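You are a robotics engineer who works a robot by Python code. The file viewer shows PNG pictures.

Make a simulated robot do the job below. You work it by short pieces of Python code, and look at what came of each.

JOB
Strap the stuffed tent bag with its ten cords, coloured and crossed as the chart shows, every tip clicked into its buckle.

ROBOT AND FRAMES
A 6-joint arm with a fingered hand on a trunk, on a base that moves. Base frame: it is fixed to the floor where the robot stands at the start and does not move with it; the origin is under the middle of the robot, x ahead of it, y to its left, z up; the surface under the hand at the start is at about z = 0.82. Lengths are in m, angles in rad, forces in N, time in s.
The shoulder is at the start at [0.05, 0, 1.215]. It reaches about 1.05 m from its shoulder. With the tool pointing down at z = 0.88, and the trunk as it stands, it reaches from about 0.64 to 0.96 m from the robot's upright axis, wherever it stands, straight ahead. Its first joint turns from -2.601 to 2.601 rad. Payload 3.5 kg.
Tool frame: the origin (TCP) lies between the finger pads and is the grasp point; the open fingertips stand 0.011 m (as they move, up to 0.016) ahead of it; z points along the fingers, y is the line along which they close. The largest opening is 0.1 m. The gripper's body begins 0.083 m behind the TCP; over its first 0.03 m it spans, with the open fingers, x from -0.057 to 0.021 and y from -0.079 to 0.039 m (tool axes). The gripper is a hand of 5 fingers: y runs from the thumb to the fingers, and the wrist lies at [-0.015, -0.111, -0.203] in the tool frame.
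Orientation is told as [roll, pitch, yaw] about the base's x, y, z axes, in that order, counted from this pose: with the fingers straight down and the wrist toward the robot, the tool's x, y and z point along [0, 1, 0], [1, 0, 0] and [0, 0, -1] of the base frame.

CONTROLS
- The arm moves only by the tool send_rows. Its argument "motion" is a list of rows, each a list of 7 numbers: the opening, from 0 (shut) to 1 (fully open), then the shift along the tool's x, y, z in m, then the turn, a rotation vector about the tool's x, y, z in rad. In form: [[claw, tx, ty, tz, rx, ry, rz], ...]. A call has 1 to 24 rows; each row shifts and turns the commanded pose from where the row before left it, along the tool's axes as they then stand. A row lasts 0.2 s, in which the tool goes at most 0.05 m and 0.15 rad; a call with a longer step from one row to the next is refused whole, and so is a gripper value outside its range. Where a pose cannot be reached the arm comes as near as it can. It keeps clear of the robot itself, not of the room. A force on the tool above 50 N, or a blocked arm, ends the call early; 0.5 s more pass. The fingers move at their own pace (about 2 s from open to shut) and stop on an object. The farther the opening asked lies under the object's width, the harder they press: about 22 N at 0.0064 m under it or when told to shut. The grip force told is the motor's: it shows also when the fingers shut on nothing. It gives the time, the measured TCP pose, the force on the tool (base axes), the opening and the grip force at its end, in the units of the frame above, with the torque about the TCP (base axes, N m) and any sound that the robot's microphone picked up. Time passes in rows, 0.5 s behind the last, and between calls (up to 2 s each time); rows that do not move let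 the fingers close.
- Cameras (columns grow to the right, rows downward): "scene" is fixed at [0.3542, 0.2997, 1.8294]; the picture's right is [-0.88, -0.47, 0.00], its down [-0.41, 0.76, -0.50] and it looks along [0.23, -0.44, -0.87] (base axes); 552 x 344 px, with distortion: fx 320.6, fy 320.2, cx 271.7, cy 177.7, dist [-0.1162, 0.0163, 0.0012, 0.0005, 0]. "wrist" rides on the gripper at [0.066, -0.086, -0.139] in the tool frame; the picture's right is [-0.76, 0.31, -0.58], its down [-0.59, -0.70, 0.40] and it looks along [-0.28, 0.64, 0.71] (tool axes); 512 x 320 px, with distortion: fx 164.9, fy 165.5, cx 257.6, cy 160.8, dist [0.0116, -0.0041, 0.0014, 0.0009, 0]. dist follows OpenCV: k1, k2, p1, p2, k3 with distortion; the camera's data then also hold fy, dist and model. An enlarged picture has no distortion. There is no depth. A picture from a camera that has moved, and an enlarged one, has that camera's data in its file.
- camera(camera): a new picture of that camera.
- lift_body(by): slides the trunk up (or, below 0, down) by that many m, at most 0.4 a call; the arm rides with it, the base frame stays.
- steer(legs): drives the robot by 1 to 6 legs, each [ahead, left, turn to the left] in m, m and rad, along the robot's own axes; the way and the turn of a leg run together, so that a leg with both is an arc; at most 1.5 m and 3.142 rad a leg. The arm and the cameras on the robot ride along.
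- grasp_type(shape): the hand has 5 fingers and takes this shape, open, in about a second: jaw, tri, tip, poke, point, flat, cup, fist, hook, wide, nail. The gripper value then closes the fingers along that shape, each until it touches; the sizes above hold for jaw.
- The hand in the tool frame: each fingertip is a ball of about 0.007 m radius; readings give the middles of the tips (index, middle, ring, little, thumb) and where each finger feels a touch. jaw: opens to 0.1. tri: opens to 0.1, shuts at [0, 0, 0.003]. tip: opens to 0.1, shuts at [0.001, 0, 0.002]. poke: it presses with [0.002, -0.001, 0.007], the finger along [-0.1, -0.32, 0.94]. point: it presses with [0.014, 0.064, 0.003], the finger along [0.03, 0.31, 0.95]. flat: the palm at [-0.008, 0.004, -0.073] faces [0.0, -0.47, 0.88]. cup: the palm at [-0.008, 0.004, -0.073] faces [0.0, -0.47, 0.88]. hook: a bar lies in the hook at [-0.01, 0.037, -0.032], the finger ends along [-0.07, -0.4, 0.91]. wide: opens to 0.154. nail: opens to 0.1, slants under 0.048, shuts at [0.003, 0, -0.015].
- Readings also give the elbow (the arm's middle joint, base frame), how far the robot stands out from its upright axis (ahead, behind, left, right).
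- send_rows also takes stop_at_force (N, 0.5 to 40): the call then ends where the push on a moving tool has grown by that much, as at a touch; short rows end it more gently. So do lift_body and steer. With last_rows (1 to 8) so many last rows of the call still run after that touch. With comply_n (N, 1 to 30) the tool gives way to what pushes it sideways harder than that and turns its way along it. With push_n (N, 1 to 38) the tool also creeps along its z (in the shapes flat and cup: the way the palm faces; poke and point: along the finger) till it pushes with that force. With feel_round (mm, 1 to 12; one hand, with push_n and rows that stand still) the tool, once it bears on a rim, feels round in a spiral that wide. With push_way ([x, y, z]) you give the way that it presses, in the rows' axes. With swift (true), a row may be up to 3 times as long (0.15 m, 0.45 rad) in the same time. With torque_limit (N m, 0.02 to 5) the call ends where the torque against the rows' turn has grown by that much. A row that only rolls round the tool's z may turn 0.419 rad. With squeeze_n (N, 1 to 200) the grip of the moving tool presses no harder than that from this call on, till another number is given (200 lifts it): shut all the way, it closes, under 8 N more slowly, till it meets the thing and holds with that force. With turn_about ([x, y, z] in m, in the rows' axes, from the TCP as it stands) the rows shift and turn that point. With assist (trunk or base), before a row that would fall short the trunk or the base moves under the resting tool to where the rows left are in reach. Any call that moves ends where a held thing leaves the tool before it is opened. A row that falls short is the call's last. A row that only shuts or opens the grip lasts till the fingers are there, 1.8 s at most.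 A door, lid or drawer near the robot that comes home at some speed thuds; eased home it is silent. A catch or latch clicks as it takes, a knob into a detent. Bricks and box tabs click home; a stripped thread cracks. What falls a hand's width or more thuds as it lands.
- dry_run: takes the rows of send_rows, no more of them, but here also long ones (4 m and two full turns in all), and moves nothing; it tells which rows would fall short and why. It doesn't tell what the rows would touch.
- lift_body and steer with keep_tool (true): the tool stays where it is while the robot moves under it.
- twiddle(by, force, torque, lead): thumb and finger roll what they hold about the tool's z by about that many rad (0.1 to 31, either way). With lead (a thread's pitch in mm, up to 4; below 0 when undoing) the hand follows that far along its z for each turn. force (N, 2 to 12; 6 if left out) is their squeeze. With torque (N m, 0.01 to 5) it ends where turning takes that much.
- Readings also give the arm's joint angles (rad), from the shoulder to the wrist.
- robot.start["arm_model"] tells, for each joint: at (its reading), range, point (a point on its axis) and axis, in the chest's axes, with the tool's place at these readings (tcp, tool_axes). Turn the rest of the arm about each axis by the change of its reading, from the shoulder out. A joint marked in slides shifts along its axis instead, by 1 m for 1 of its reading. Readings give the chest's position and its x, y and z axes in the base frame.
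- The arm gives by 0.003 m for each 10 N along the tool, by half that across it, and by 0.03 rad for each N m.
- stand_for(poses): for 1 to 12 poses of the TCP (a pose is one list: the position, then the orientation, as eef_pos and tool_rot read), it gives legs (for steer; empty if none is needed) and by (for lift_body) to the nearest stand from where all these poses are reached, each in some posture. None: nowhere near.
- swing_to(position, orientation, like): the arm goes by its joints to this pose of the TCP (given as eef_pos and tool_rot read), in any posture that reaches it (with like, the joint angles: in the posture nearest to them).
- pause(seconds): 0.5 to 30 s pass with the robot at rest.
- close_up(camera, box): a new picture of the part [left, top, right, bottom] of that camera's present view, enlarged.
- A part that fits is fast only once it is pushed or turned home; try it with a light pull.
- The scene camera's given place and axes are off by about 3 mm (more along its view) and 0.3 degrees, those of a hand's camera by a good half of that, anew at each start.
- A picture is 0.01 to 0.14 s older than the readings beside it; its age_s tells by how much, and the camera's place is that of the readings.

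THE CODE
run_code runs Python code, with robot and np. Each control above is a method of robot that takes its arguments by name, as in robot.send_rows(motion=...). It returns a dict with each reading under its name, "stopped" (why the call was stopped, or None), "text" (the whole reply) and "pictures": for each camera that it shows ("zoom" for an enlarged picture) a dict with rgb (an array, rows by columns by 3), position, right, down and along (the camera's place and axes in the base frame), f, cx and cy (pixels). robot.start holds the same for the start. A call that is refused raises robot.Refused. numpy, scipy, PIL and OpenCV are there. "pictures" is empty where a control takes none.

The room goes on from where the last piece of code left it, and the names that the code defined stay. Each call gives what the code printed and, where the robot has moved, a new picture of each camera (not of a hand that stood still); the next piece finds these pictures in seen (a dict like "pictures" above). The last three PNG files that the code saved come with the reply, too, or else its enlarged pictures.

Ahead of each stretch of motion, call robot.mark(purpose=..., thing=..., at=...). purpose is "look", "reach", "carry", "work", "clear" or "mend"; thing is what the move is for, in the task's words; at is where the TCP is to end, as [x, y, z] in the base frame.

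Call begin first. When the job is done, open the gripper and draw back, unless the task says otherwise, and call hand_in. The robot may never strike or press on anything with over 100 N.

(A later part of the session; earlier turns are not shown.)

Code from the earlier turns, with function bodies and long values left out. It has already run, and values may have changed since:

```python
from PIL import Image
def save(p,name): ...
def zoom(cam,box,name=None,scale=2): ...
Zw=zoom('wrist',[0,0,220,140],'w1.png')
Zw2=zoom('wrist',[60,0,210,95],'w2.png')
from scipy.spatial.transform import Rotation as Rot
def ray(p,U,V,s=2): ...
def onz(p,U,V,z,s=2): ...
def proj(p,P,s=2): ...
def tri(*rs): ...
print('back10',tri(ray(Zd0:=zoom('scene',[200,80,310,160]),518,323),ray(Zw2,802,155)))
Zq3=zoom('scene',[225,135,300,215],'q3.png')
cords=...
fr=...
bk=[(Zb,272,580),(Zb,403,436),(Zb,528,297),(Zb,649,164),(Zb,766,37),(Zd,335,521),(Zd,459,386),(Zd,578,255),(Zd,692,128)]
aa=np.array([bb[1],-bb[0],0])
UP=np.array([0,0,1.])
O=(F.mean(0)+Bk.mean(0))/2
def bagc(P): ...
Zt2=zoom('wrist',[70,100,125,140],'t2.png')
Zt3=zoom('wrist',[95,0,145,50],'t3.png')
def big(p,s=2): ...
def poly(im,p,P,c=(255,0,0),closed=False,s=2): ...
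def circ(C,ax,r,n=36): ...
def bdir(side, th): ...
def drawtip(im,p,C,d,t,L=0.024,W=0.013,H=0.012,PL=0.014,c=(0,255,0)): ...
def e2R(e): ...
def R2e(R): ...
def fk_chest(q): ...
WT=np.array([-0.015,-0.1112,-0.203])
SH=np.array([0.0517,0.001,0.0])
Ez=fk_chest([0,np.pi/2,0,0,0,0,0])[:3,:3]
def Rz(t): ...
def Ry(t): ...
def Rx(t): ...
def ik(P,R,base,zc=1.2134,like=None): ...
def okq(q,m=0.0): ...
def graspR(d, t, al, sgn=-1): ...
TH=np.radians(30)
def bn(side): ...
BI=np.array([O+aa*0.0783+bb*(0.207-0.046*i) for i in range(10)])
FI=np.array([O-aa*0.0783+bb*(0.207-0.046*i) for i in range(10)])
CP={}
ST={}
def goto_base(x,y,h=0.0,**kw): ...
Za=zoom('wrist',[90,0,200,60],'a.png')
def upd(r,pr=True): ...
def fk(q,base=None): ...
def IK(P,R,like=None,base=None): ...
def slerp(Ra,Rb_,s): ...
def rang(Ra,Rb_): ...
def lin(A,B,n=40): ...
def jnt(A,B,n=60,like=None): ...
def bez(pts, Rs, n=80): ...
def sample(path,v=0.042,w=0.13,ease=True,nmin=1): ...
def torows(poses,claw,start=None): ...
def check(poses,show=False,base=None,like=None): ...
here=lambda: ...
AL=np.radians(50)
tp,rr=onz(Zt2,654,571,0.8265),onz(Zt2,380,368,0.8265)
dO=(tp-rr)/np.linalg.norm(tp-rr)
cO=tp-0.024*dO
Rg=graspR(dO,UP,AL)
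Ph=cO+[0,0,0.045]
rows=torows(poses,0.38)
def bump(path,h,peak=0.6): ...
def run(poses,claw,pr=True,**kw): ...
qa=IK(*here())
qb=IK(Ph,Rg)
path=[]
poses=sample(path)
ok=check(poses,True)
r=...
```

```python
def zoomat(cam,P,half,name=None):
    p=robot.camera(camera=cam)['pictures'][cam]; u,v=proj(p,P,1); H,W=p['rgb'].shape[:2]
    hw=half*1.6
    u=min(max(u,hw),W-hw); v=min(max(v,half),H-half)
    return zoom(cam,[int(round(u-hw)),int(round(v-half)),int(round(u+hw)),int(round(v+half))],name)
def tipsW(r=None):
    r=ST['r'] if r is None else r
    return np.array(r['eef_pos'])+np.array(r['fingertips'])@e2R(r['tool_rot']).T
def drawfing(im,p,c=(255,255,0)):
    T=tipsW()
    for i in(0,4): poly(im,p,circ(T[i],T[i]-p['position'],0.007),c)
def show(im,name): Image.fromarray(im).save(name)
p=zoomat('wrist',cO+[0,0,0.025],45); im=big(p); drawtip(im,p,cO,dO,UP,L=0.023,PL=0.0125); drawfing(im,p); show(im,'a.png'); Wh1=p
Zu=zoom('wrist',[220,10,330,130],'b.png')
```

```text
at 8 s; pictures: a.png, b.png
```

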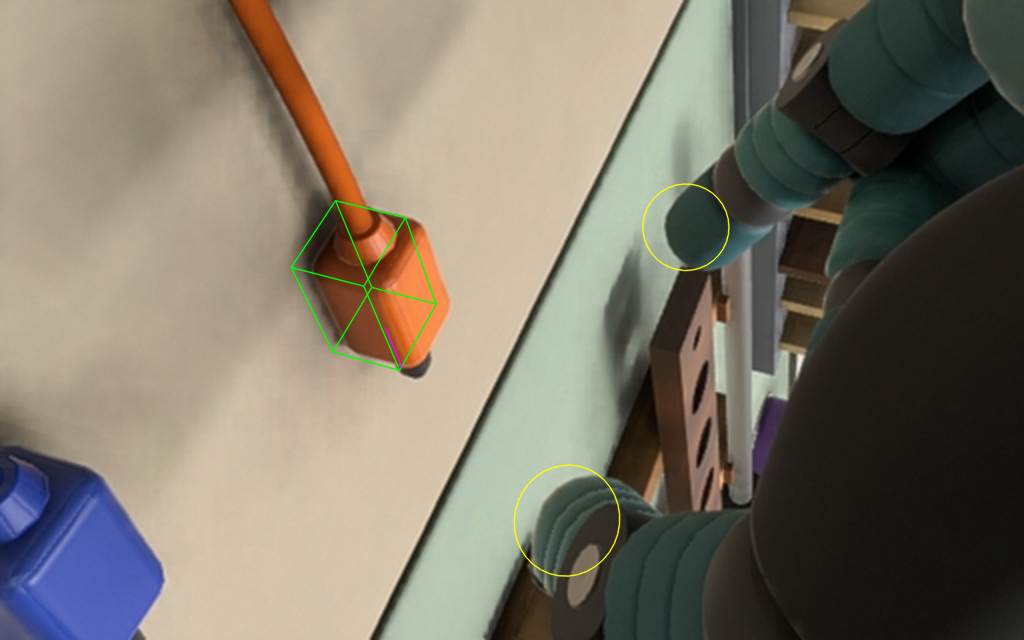

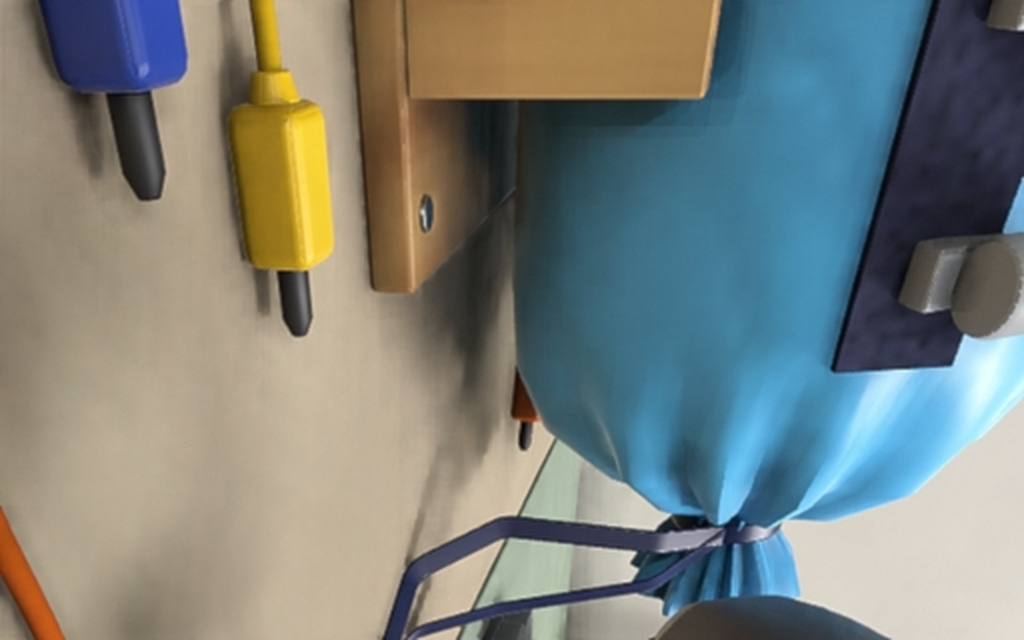

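```python
BALL=np.array([0.0003,-0.0004,0.0035])
Pg=np.r_[cO[:2],0.8278]-Rg@BALL
poses=sample(lin(here(),(Pg,Rg)),v=0.008)
r=run(poses,0.32,stop_at_force=4); print(r['fingertips'],tipsW()[[0,4]])
p=zoomat('wrist',cO,35); im=big(p); drawtip(im,p,cO,dO,UP,L=0.023,PL=0.0125); drawfing(im,p); show(im,'a.png')
```

```text
t 10.5 P [0.4505, -0.3727, 0.8307] rot [-0.872, -0.001, -0.094] F [-0.6, -0.3, 0.8] w 0.0329 ff 0.2 q [0.038, -1.269, -0.806, 0.651] base [-0.149 -0.239 -0.   ] stop None {'touch': [None, None, None, None, [0.0028, -0.0262, 0.0129]]}
  err mm [-0.9  0.9  0.4] rad 0.0013
[[0.0002, 0.0228, 0.0051], [-0.009, -0.0115, -0.0327], [-0.0231, -0.0168, -0.0406], [-0.0332, -0.0157, -0.0495], [-0.0005, -0.0235, 0.0037]] [[ 0.4728 -0.3786  0.8273]
 [ 0.4268 -0.3736  0.8287]]
at 10 s; pictures: scene, wrist, a.png
```

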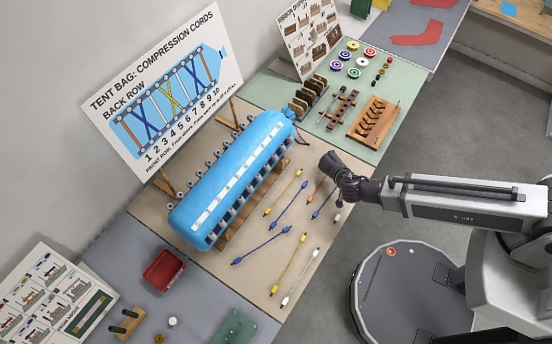

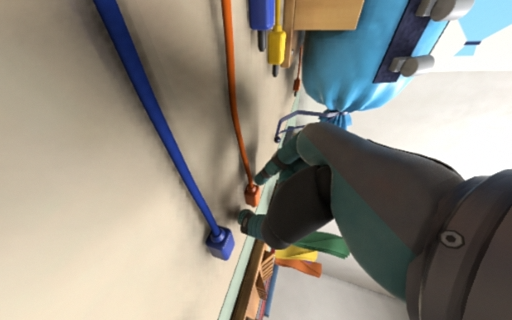

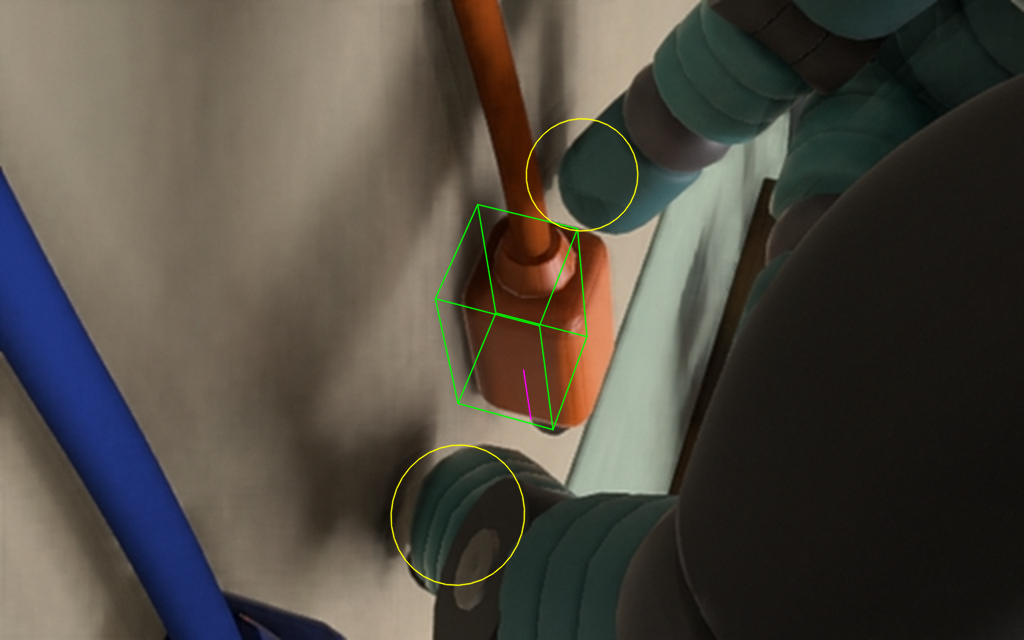

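```python
r=upd(robot.send_rows(motion=[[0,0,0,0,0,0,0]])); print(r['text'])
p=zoomat('wrist',cO,35); im=big(p); drawtip(im,p,cO,dO,UP,L=0.023,PL=0.0125); drawfing(im,p); show(im,'a.png')
```

```text
t 12.4 P [0.4505, -0.3726, 0.8308] rot [-0.872, -0.001, -0.094] F [0.1, -0.2, 0.9] w 0.0096 ff 10.0 q [0.038, -1.269, -0.806, 0.651] base [-0.149 -0.239 -0.   ] stop None {'touch': [[0.001, 0.0106, 0.0038], None, None, None, [-0.0006, -0.0038, 0.0031]]}
time_s: 12.4
eef_pos: [0.4505, -0.3726, 0.8308]
tool_rot: [-0.872, -0.001, -0.094]
ft_force: [0.1, -0.2, 0.9]
mean force: [-0.11, -0.12, 0.73]
wrist_torque: [-0.01, 0.01, -0.03]
gripper_width: 0.0096
finger_force: 10.0
shape: tip
fingertips: [[0.0013, 0.0152, 0.0026], [-0.0097, -0.0141, -0.0365], [-0.023, -0.018, -0.0465], [-0.0321, -0.0171, -0.0554], [0.0002, -0.0089, 0.0034]]
touch: [[0.001, 0.0106, 0.0038], -, -, -, [-0.0006, -0.0038, 0.0031]]
joint angles: [-0.045, 1.084, 0.0, 0.038, -1.269, -0.806, 0.651]
elbow: [0.2677, -0.2235, 1.0181]
joints allow a turn about the tool's z of: [2.269, -2.967]
trunk travel left (down, up): [-0.71, 0.0]
robot x, y, heading: [-0.1524, -0.2389, 0.005]
stands out: [0.651, 0.352, 0.31, 0.31]
chest position: [-0.1527, -0.2393, 1.2142]
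chest axes: [[1.0, -0.0001, 0.0009], [0.0001, 1.0, -0.0007], [-0.0009, 0.0007, 1.0]]
at 12 s; pictures: scene, wrist, a.png
```

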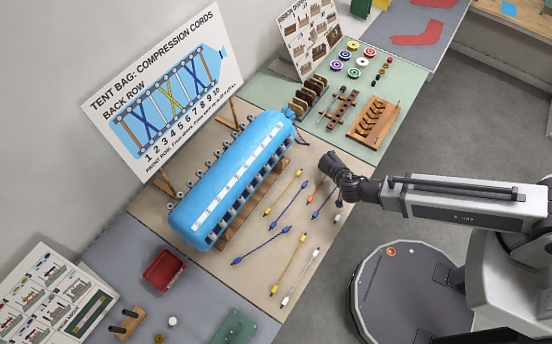

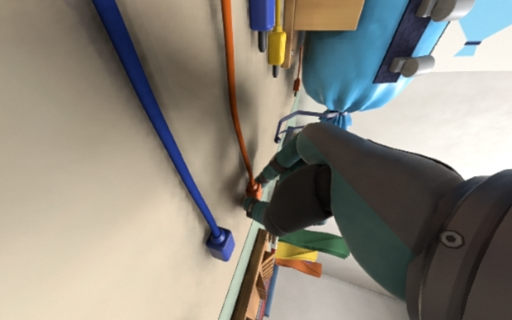

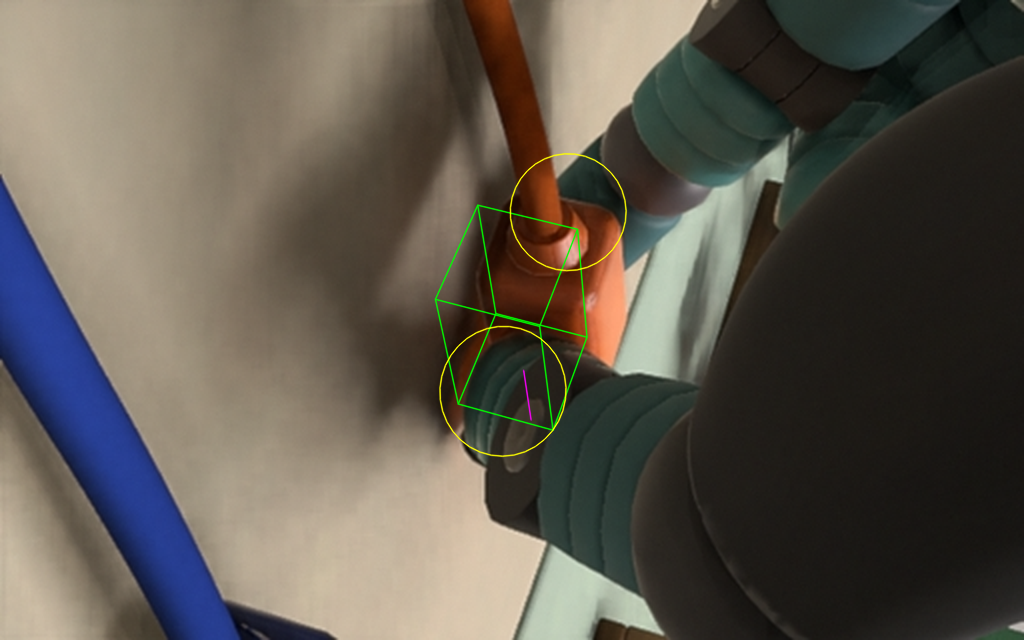

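```python
Rins=graspR(bdir(1,TH),bn(1),AL)
robot.mark(purpose='carry',thing='orange cord, first tip to back buckle 10',at=[float(x) for x in BI[9]-0.012*bdir(1,TH)])
P0,Rc=here(); P1=np.array([0.47,-0.29,1.11])
path=bez([P0,P0+[0,0.005,0.09],[0.47,-0.29,1.0],P1],[(0.12,Rc),(1,Rins)])
poses=sample(path,v=0.03,w=0.13); poses=[(P0+[0,0,0.004],Rc)]+poses
if check(poses): r=run(poses,0); print(r['fingertips'],r.get('touch'))
Zp=zoomat('scene',ST['P']+[0,0,-0.07],50,'a.png')
p=zoomat('wrist',ST['P'],35); im=big(p); drawfing(im,p); show(im,'b.png')
```

```text
n 18 bad [3, 4, 5, 6, 7, 8] min [ 1.09  -0.019 -1.265 -1.929 -1.511] max [ 1.717  0.159  0.655 -0.673  0.647] maxstep 0.29
at 12 s; pictures: a.png, b.png
```

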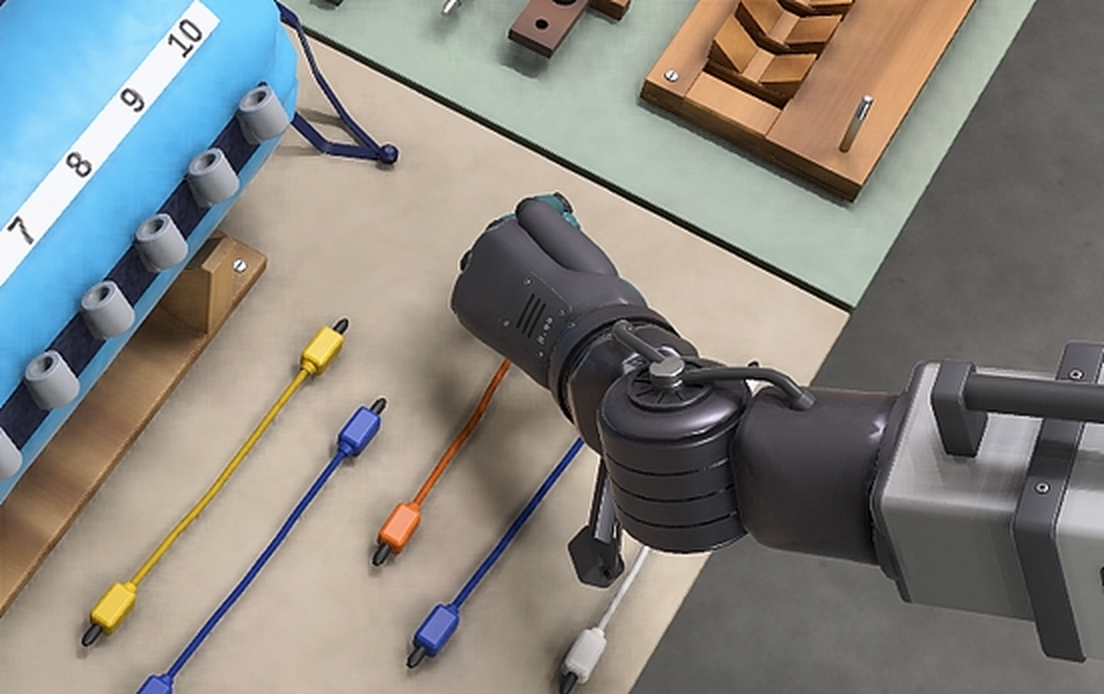

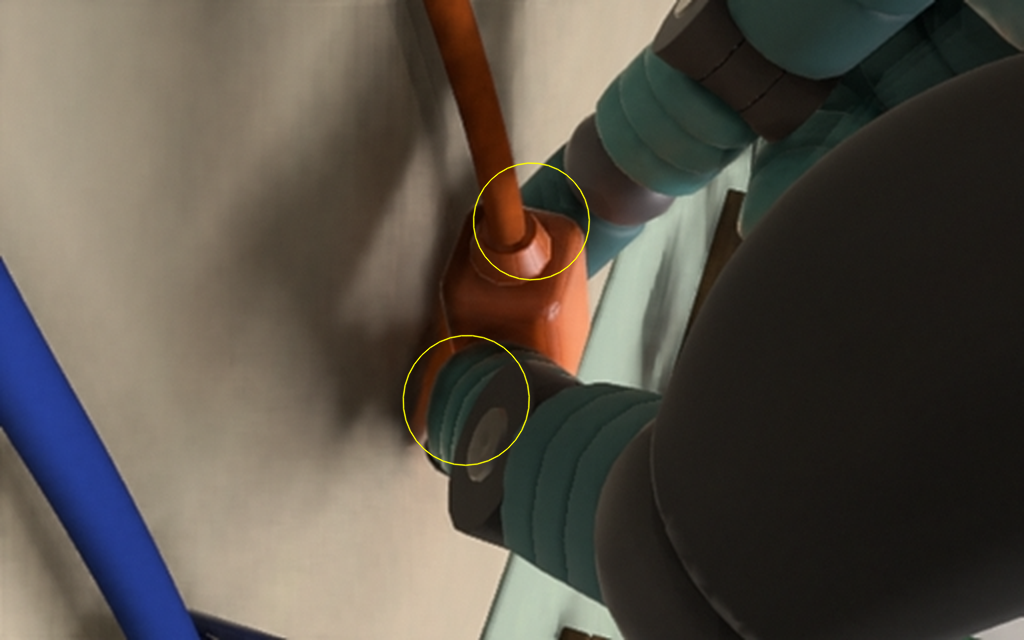

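```python
P0,Rc=here()
A=(P0+[0.003,0,0.035],Rc)
path=lin((P0,Rc),A,10)+jnt(A,(P1,Rins))[1:]
poses=sample(path,v=0.03,w=0.135)
ok=check(poses,True)
if ok and min(p[0][2] for p in poses[2:])>0.86:
    r=run(poses,0); print(r['fingertips'],r.get('touch'))
    Zp=zoomat('scene',ST['P']+[0,0,-0.07],50,'a.png')
    p=zoomat('wrist',ST['P'],35); im=big(p); drawfing(im,p); show(im,'b.png')
```

```text
n 20 bad [] min [ 1.11   0.026 -1.247 -1.929 -1.511] max [ 1.717  0.159  0.655 -0.814  0.62 ] maxstep 0.17
[ 0.4518 -0.3726  0.8457] [-0.0468  1.1099  0.      0.0292 -1.247  -0.8143  0.6201]
[ 0.4512 -0.3778  0.8673] [-0.0379  1.1631  0.      0.026  -1.162  -0.8572  0.5138]
[ 0.4439 -0.3888  0.8713] [-0.012   1.2101  0.      0.0373 -1.0078 -0.9481  0.3419]
[ 0.4373 -0.3929  0.8754] [ 0.0128  1.255   0.      0.0481 -0.8604 -1.0351  0.1778]
[ 0.4324 -0.3915  0.8805] [ 0.0363  1.2976  0.      0.0584 -0.7207 -1.1173  0.0221]
[ 0.4295 -0.3862  0.8872] [ 0.0584  1.3377  0.      0.068  -0.589  -1.195  -0.1247]
[ 0.4286 -0.3785  0.8959] [ 0.0793  1.3756  0.      0.0771 -0.4648 -1.2682 -0.2631]
[ 0.4295 -0.3693  0.9066] [ 0.099   1.4114  0.      0.0857 -0.3475 -1.3374 -0.3938]
[ 0.4317 -0.3596  0.9192] [ 0.1177  1.4452  0.      0.0939 -0.2364 -1.403  -0.5176]
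[ 0.435  -0.3498  0.9335] [ 0.1354  1.4774  0.      0.1016 -0.1308 -1.4652 -0.6352]
[ 0.439  -0.3403  0.9494] [ 0.1524  1.5081  0.      0.109  -0.0301 -1.5245 -0.7474]
[ 0.4434 -0.3314  0.9665] [ 0.1686  1.5375  0.      0.1161  0.0663 -1.5813 -0.8548]
[ 0.4479 -0.3232  0.9848] [ 0.1841  1.5657  0.      0.1228  0.1588 -1.6359 -0.958 ]
[ 0.4525 -0.3157  1.004 ] [ 0.1991  1.5929  0.      0.1294  0.2481 -1.6885 -1.0573]
[ 0.4569 -0.309   1.024 ] [ 0.2136  1.6191  0.      0.1357  0.3343 -1.7394 -1.1534]
[ 0.4609 -0.3031  1.0448] [ 0.2276  1.6446  0.      0.1418  0.4178 -1.7886 -1.2465]
[ 0.4645 -0.298   1.0661] [ 0.2413  1.6694  0.      0.1478  0.4991 -1.8365 -1.337 ]
[ 0.4675 -0.2936  1.0878] [ 0.2546  1.6935  0.      0.1536  0.5781 -1.8831 -1.4251]
[ 0.4693 -0.291   1.1033] [ 0.2637  1.71    0.      0.1576  0.6323 -1.9151 -1.4855]
[ 0.47 -0.29  1.11] [ 0.2675  1.717   0.      0.1593  0.6553 -1.9287 -1.511 ]
t 15.7 P [0.4522, -0.3206, 0.9942] rot [0.199, 0.509, 0.938] F [-0.2, 1.1, -0.1] w 0.0096 ff 10.1 q [0.129, 0.201, -1.66, -1.009] base [-0.148 -0.24  -0.   ] stop None {'touch': [[0.001, 0.0101, 0.0035], None, None, None, [0.0013, -0.0032, 0.0023]]}
  err mm [ -17.8  -30.6 -115.8] rad 0.7392
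[[0.0009, 0.014, 0.002], [-0.0081, -0.0161, -0.0489], [-0.0228, -0.0195, -0.0547], [-0.0318, -0.0176, -0.0631], [0.002, -0.008, 0.003]] [[0.001, 0.0101, 0.0035], None, None, None, [0.0013, -0.0032, 0.0023]]
at 17 s; pictures: scene, wrist, a.png, b.png
```

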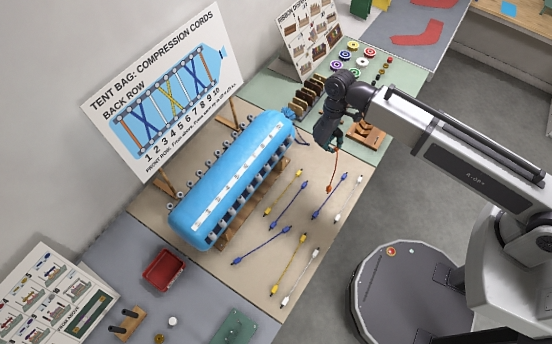

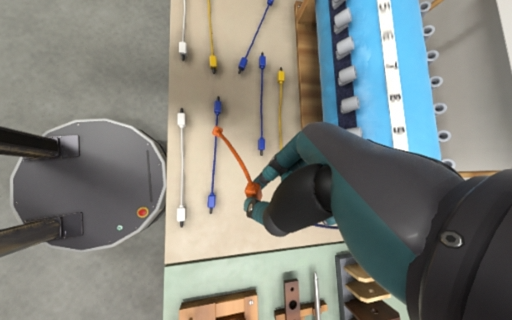

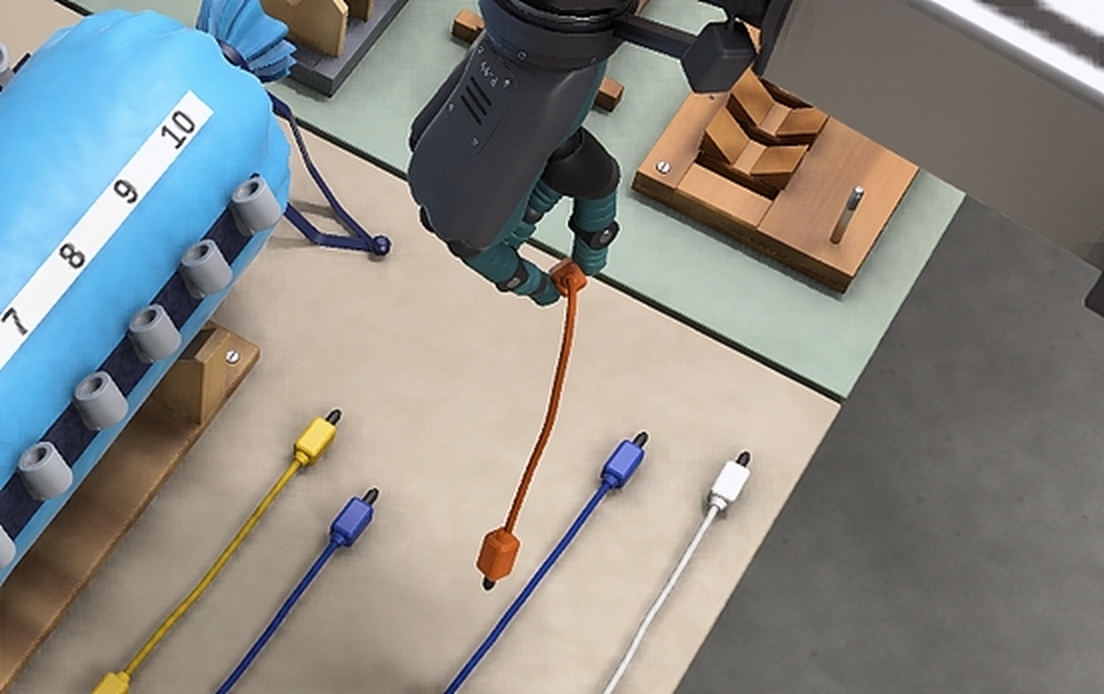

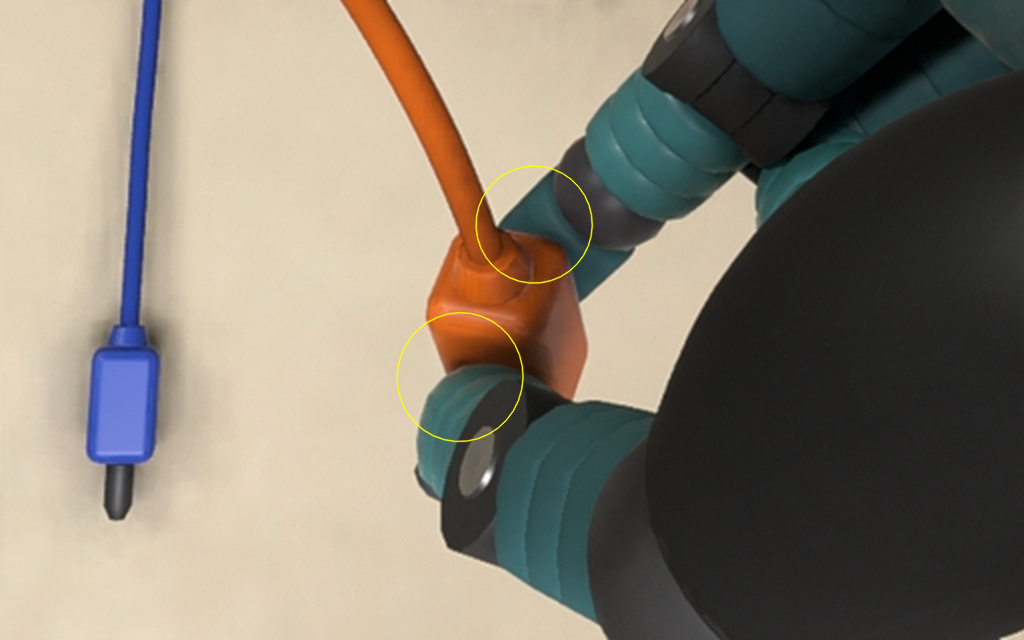

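```python
print(r['text'])
poses=sample(jnt(here(),(P1,Rins)),v=0.03,w=0.135)
print(robot.dry_run(motion=torows(poses,0))['text'])
```

```text
time_s: 15.7
eef_pos: [0.4522, -0.3206, 0.9942]
tool_rot: [0.199, 0.509, 0.938]
ft_force: [-0.2, 1.1, -0.1]
wrist_torque: [-0.02, 0.0, 0.01]
gripper_width: 0.0096
finger_force: 10.1
shape: tip
fingertips: [[0.0009, 0.014, 0.002], [-0.0081, -0.0161, -0.0489], [-0.0228, -0.0195, -0.0547], [-0.0318, -0.0176, -0.0631], [0.002, -0.008, 0.003]]
touch: [[0.001, 0.0101, 0.0035], -, -, -, [0.0013, -0.0032, 0.0023]]
joint angles: [0.19, 1.578, 0.0, 0.129, 0.201, -1.66, -1.009]
elbow: [0.3987, -0.3353, 1.2195]
out of reach, approached as far as the arm can: row 14 (row 14: the arm would meet the robot's body; short by 0.01 m and 0.07 rad)
joints allow a turn about the tool's z of: [2.618, 0.0]
trunk travel left (down, up): [-0.71, 0.0]
robot x, y, heading: [-0.1524, -0.2389, 0.005]
stands out: [0.697, 0.352, 0.31, 0.31]
chest position: [-0.1523, -0.2396, 1.2141]
chest axes: [[1.0, -0.0001, 0.0006], [0.0001, 1.0, -0.0004], [-0.0006, 0.0004, 1.0]]
would fall short: row 1, 2, 3, 4, 5, 6, 7 (row 1: the arm would meet the robot's body; short by 0.01 m and 0.07 rad; no clear posture reaches the last pose from here; it does with the base 0.0 m ahead and -0.45 to the left; it does with the tool turned by [0.332, -0.401, -0.07] rad about the base axes; with assist the robot looks for a place from which the rows are in reach)
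fingertips at the last pose, as now bent (base frame): [[0.469, -0.276, 1.107], [0.484, -0.308, 1.157], [0.5, -0.312, 1.161], [0.511, -0.311, 1.166], [0.468, -0.3, 1.107]]
at 19 s; pictures: scene, wrist
```

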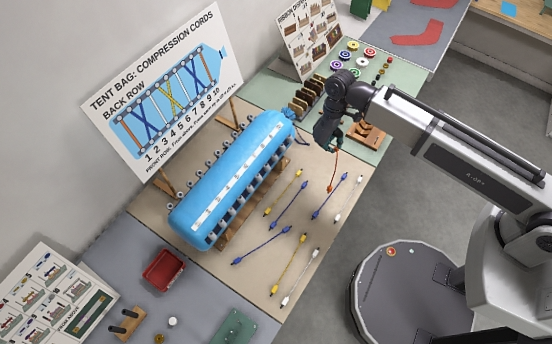

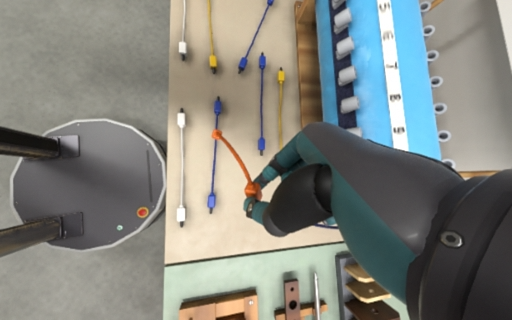

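```python
q0=ST['q'].copy()
def dry(poses,claw=0):
    r=robot.dry_run(motion=torows(poses,claw)); return r['text'].split('\n')[0]
for q7 in (-0.4,-0.7,-1.0,-1.3,-1.6,-1.9,-2.2):
    qs=[]
    for q6 in np.arange(-1.4,-2.01,-0.03):
        q=q0.copy(); q[6]=q7; q[5]=q6; qs.append(q)
    qa=q0.copy(); qa[5]=-1.4
    t=dry([fk(qa)]+[fk(q) for q in qs])
    import re
    m=re.search(r'short: row (\d+)',t)
    print(q7, round(qs[int(m.group(1))-2][5],2) if m else None, t[:150])
Zp=zoomat('scene',ST['P']+[0,0.06,-0.04],35,'a.png'); Wp=zoom('wrist',[180,110,300,220],'b.png')
```

```text
-0.4 None every row is in reach
-0.7 None every row is in reach
-1.0 -1.7 would fall short: row 12, 13, 14, 15, 16, 17, 18, 19, 20, 21, 22 (row 12: the arm would meet the robot's body; short by 0.007 m and 0.035 rad; no clea
-1.3 -1.61 would fall short: row 9, 10, 11, 12, 13, 14, 15, 16, 17, 18, 19, 20, 21, 22 (row 9: the arm would meet the robot's body; short by 0.006 m and 0.035 ra
-1.6 -1.67 would fall short: row 11, 12, 13, 14, 15, 16, 17, 18, 19, 20, 21, 22 (row 11: the arm would meet the robot's body; short by 0.005 m and 0.017 rad; no 
-1.9 -1.94 would fall short: row 20, 21, 22 (row 20: the arm would meet the robot's body; short by 0.008 m and 0.035 rad; no clear posture reaches the last pose 
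-2.2 None every row is in reach
at 19 s; pictures: scene, wrist, a.png, b.png
```

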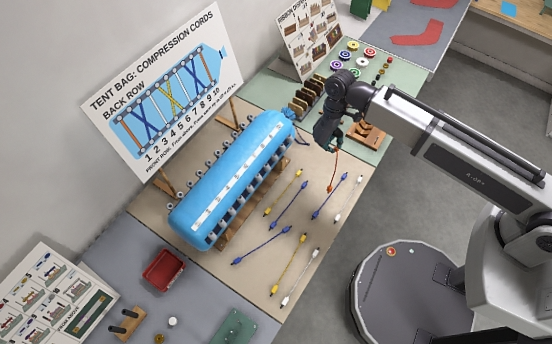

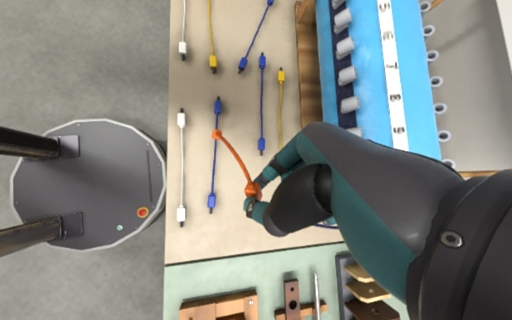

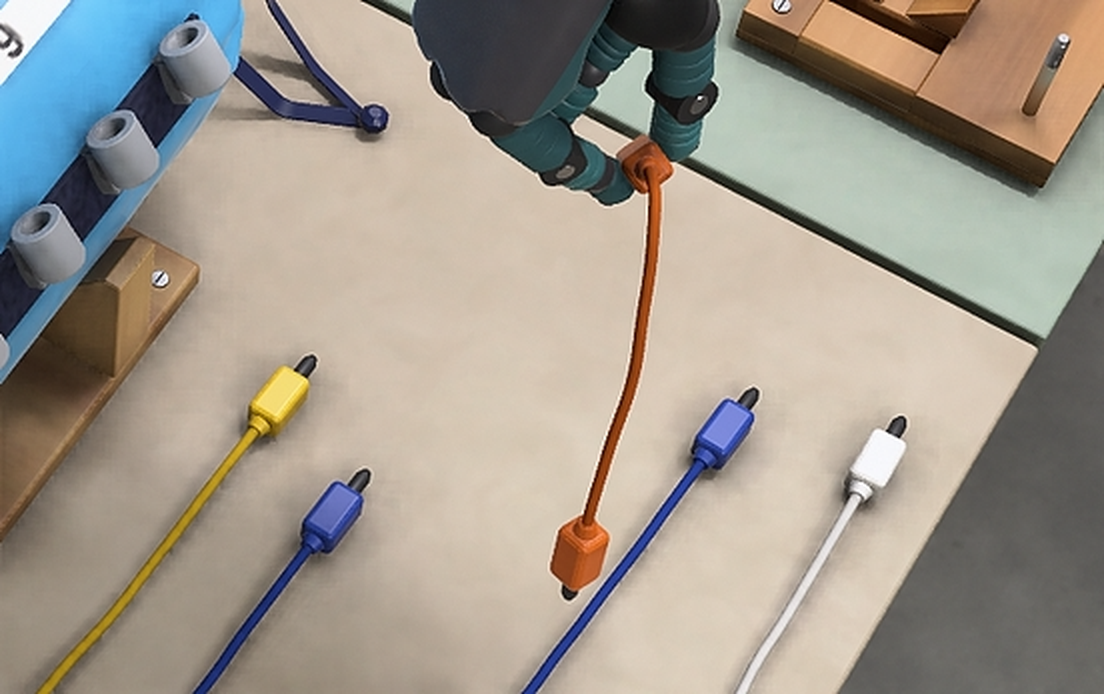

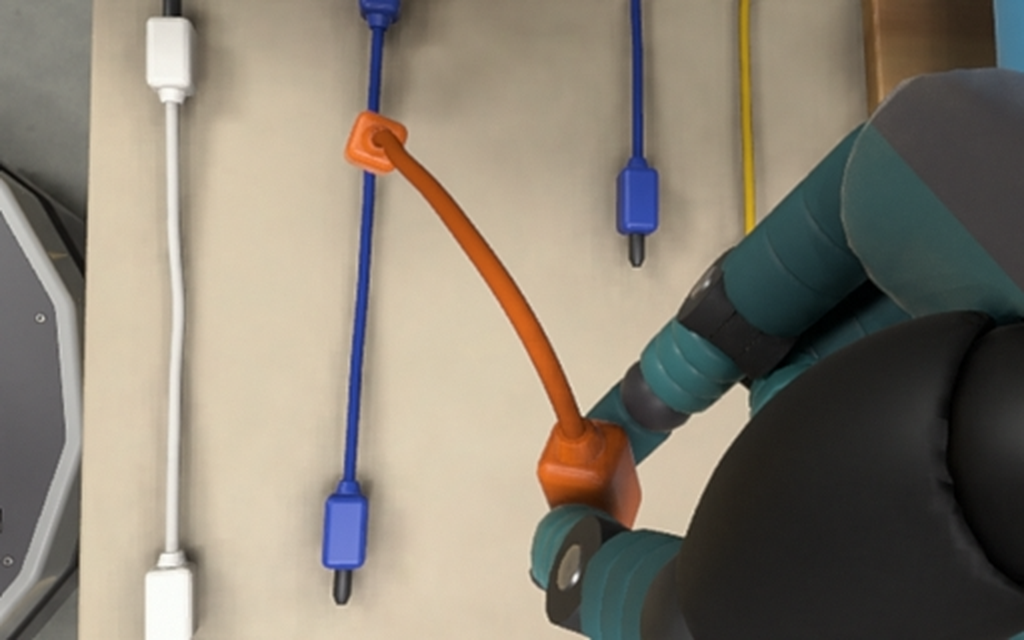

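```python
Pj=tri(ray(Zp,651,168),ray(Wp,573,428)); Pf=tri(ray(Zp,590,520),ray(Wp,380,138)); print(Pj,Pf, ST['R'].T@(Pj[0]-ST['P']), ST['R'].T@(Pf[0]-ST['P']), ST['R']@[-np.cos(AL),0,np.sin(AL)])
CAL={}
def keep(name,p): CAL[name]=(p,ST['P'].copy(),ST['R'].copy()); return p
V1=keep('V1',zoom('wrist',[160,30,310,125],'a.png'))
V2=keep('V2',zoom('wrist',[300,0,480,112],'b.png'))
V3=keep('V3',zoom('wrist',[310,70,480,176],'c.png'))
Wp3=keep('Wp3',Wp)
```

```text
(array([ 0.4472, -0.3111,  1.0005]), [0.0015, 0.0015]) (array([ 0.4209, -0.234 ,  0.909 ]), [0.0016, 0.0016]) [ 0.0111  0.0011 -0.0057] [0.0652 0.0863 0.0636] [ 0.133  -0.6281 -0.7667]
at 19 s; pictures: a.png, b.png, c.png
```

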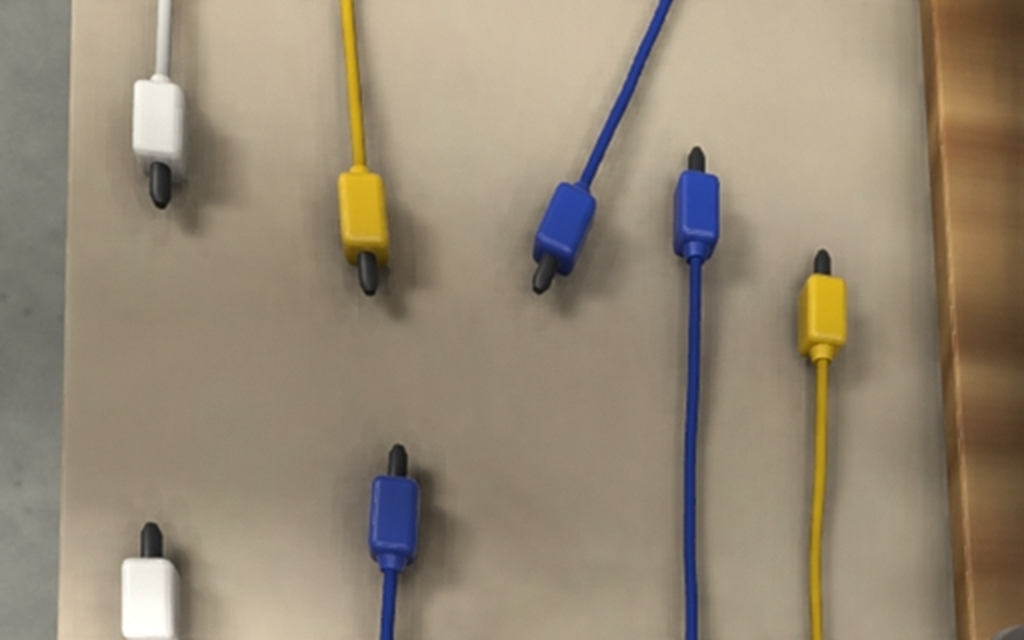

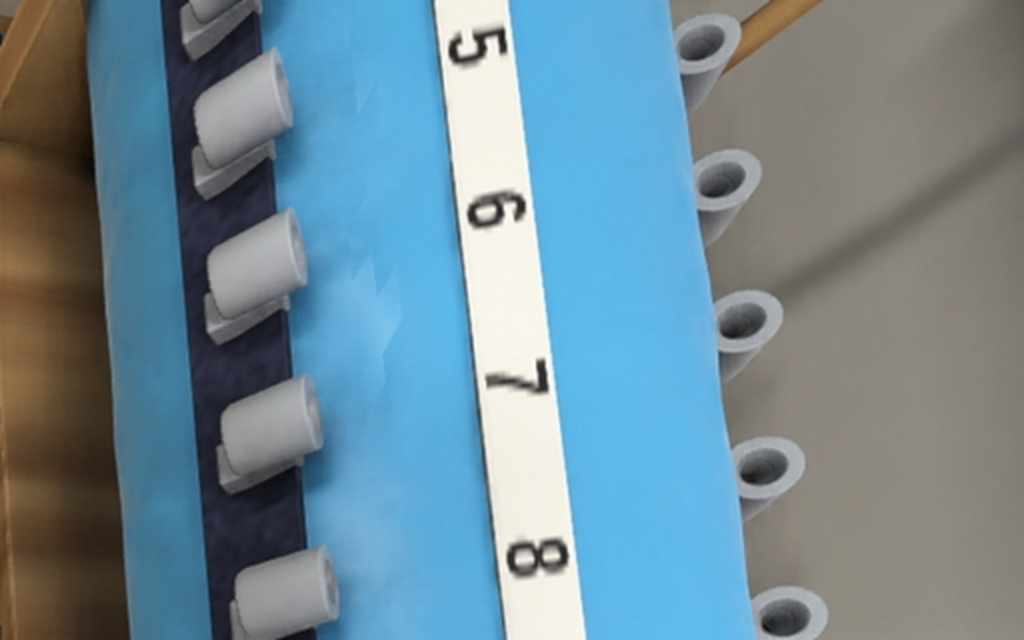

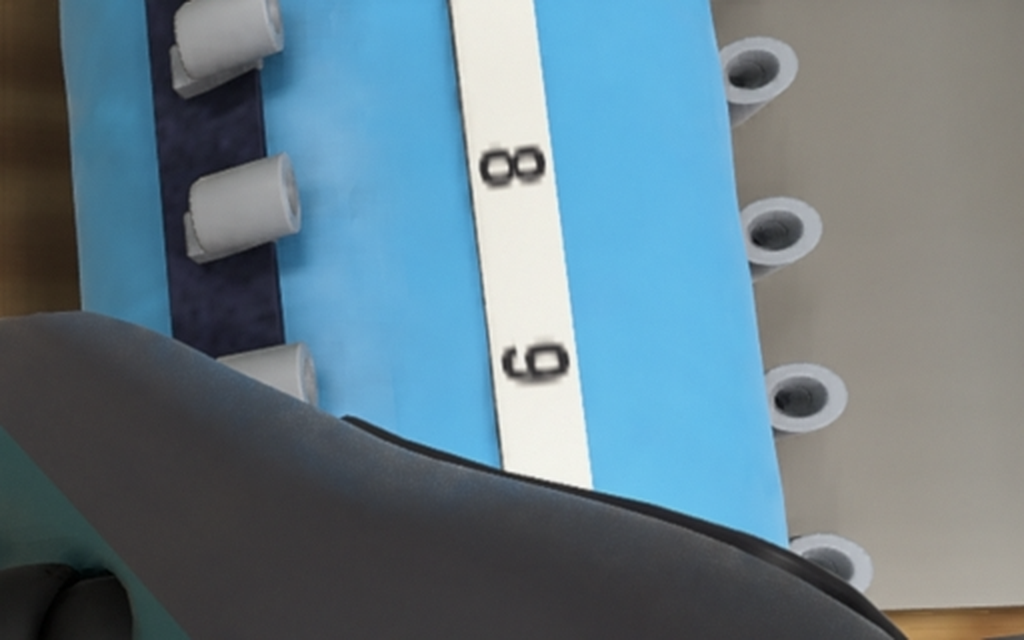

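```python
from scipy.optimize import least_squares
def corr(p,x):
    Rc=np.stack([p['right'],p['down'],p['along']],1); U,_,Vt=np.linalg.svd(Rc); Rc=U@Vt
    q=dict(p); q['position']=np.array(p['position'])+Rc@x[:3]; Rn=Rc@Rot.from_rotvec(x[3:]).as_matrix()
    q['right'],q['down'],q['along']=Rn[:,0],Rn[:,1],Rn[:,2]; return q
print([ (i+1,proj(V2,BI[i]).round()) for i in range(10)])
OBS=[]
def ob(cam,p,name,u,v,sig=0.0006): OBS.append((cam,p,name,np.array([u,v],float),sig))
for n,u,v in [('W2R',161,204),('Y2R',370,291),('B3R',539,290),('B1L',697,149),('Y1L',823,252),('B2L',398,447),('W1L',151,524)]: ob('w',V1,n,u,v)
for n,u,v in [('B2R',342,602),('B1R',637,264)]: ob('w',Wp,n,u,v)
for n,u,v in [('Y1R',299,334),('B1R',148,198),('screw',426,213),('HO',526,449)]: ob('w',Zu,n,u,v)
for n,u,v in [('HO',645,301),('knot',205,340)]: ob('w',Za,n,u,v)
for n,u,v in [('b9',802,155),('b8',706,61),('screw',432,509),('Y1R',283,583),('B1R',73,556),('HO',897,613)]: ob('w',Zw2,n,u,v)
for n,u,v in [('Y1L',64,40),('O1L',36,273),('knot',704,515)]: ob('w',Zw,n,u,v)
ob('w',Zt2,'O1R',654,571); ob('w',Wh1,'O1R',418,368)
for p,pts in [(V2,[(707,44),(727,179),(749,320),(769,467),(791,618)]),(V3,[(758,69),(782,230),(807,397)])]:
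    for u,v in pts:
        i=np.argmin(np.linalg.norm(proj(p,BI)-[u,v],axis=1)); ob('w',p,'b%d'%i,u,v,0.0004)
for u,v in [(282,86),(297,247),(314,413),(331,583)]:
    i=np.argmin(np.linalg.norm(proj(V2,FI)-[u,v],axis=1)); ob('w',V2,'f%d'%i,u,v)
ob('w',Zt3,'f9',597,361); ob('w',Zt3,'f8',346,127)
for k,(p,*pts) in cords.items():
    for e,(t_,c_) in dict(R=(pts[0],pts[1]),L=(pts[3],pts[2])).items():
        t_=np.array(t_,float); dd=np.array(c_)-t_; t_+=dd/np.linalg.norm(dd)*1.5
        if any(o[2]==k+e for o in OBS): ob('s',p,k+e,*t_)
ob('s',Zd0,'knot',1009,561); ob('s',Zq3,'screw',759,224)
for i,f in enumerate(fr): ob('s',f[0],'f%d'%i,f[1],f[2])
for i,f in enumerate(bk[:5]+bk[6:]+[(Zd0,452,396),(Zd0,518,323)]): ob('s',f[0],'b%d'%i,f[1],f[2],0.0004)
def bagpts(g):
    a_=np.array([np.cos(g[3]),np.sin(g[3]),0]); b_=np.array([-a_[1],a_[0],0])
    return [np.array([g[:3]+s*a_*g[4]+b_*g[5]*(4.5-i) for i in range(10)]) for s in(-1,1)]+[a_,b_]
def BA():
    names=sorted({o[2] for o in OBS if not re.fullmatch(r'[bf]\d',o[2])})
    X0=[tri(*[ray(o[1],*o[3]) for o in OBS if o[2]==n])[0] for n in names]
    x0=np.r_[np.zeros(12),O,np.arctan2(aa[1],aa[0]),0.0783,0.046,np.ravel(X0)]
    def res(x):
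        Fq,Bq,_,_=bagpts(x[12:18]); out=[]
        for cam,p,n,uv,sig in OBS:
            P=(Bq if n[0]=='b' else Fq)[int(n[1])] if re.fullmatch(r'[bf]\d',n) else x[18+3*names.index(n):][:3]
            q=corr(p,x[:6] if cam=='w' else x[6:12]); dep=(P-q['position'])@q['along']
            out+=list((proj(q,P)-uv)/2/q['f']*dep/sig)
        out+=list(x[:3]/0.002)+list(x[3:6]/0.0035)+list(x[6:9]/0.004)+list(x[9:12]/0.006)
        return np.array(out)
    s=least_squares(res,x0,x_scale=0.001); cov=np.linalg.inv(s.jac.T@s.jac); sd=np.sqrt(np.diag(cov))
    print('rms',np.sqrt(np.mean(s.fun**2)),'\nw',s.x[:6],sd[:6],'\ns',s.x[6:12],sd[6:12],'\nbag',s.x[12:18],sd[12:18])
    rr=s.fun[:2*len(OBS)].reshape(-1,2)
    print([(o[0],o[2],r_.round(1)) for o,r_ in zip(OBS,rr) if np.abs(r_).max()>1.8])
    return s.x,{n:s.x[18+3*i:][:3] for i,n in enumerate(names)}
xs,PT=BA(); print(PT)
```

```text
[(1, array([ 635., -354.])), (2, array([ 653., -229.])), (3, array([ 671., -101.])), (4, array([690.,  32.])), (5, array([709., 169.])), (6, array([729., 309.])), (7, array([750., 455.])), (8, array([771., 605.])), (9, array([793., 759.])), (10, array([816., 919.]))]
rms 0.7757276013385951 
w [-0.0007 -0.0035  0.0013  0.0051  0.0013 -0.0029] [0.0007 0.0009 0.0007 0.001  0.0009 0.001 ] 
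s [ 0.0027 -0.0033 -0.0009 -0.0016 -0.005  -0.0009] [0.0025 0.002  0.0026 0.0018 0.0022 0.0015] 
bag [ 0.7124 -0.1077  0.9733 -0.0975  0.0784  0.0459] [0.0011 0.0012 0.0007 0.0014 0.0002 0.0001]
[('w', 'HO', array([-2.6,  0.4])), ('w', 'HO', array([ 1. , -3.5]))]
{'B1L': array([ 0.5415, -0.0283,  0.8292]), 'B1R': array([ 0.5095, -0.2607,  0.8279]), 'B2L': array([ 0.433 , -0.1297,  0.8285]), 'B2R': array([ 0.3954, -0.3607,  0.8296]), 'B3R': array([ 0.4824, -0.0781,  0.8281]), 'HO': array([ 0.7462, -0.4323,  0.8286]), 'O1L': array([ 0.4712, -0.1731,  0.8289]), 'O1R': array([ 0.4525, -0.3975,  0.8279]), 'W1L': array([ 0.3606, -0.1517,  0.8287]), 'W2R': array([ 0.372 , -0.0525,  0.8283]), 'Y1L': array([ 0.5811, -0.0637,  0.829 ]), 'Y1R': array([ 0.5485, -0.2961,  0.8282]), 'Y2R': array([ 0.4302, -0.0793,  0.8284]), 'knot': array([ 0.5745, -0.4092,  0.8265]), 'screw': array([ 0.614 , -0.297 ,  0.8342])}
at 19 s; pictures: none, as the robot has not moved
```

```python
XW,XS=xs[:6].copy(),xs[6:12].copy(); GB=xs[12:18].copy()
FI,BI,aa,bb=bagpts(GB); O=GB[:3].copy()
def zoomc(cam,P,half,name=None):
    return corr(zoomat(cam,P,half,name),XW if cam=='wrist' else XS)
Pc=ST['P']+ST['R']@[0,0.003,0.002]
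Hs=zoomc('scene',Pc,12); Hw=zoomc('wrist',Pc,28)
def tipframe(x,P=None,R=None):
    # x: centre (tool), then alpha, yaw, roll of the block
    P=ST['P'] if P is None else P; R=ST['R'] if R is None else R
    d=np.array([-np.cos(x[3]),0,np.sin(x[3])]); t=np.array([-np.sin(x[3]),0,-np.cos(x[3])])
    Q=Rot.from_rotvec(t*x[4]).as_matrix()@Rot.from_rotvec(d*x[5]).as_matrix()
    return P+R@x[:3],R@Q@d,R@Q@t
def drawtip2(im,p,C,d,t,c=(0,255,0)):
    drawtip(im,p,C,d,t,L=0.022,W=0.0125,H=0.0125,PL=0.013,c=c)
    poly(im,p,circ(C-d*0.011,d,0.0042),(255,255,255)); poly(im,p,circ(C-d*0.016,d,0.003),(255,255,255)); poly(im,p,[C-d*0.016,C-d*0.03],(255,0,255))
x=np.array([0.001,0.003,0.0028,AL,0,0])
for p,n in((Hs,'a.png'),(Hw,'b.png')):
    im=big(p); drawtip2(im,p,*tipframe(x)); drawfing(im,p); show(im,n)
```

```text
at 19 s; pictures: a.png, b.png
```

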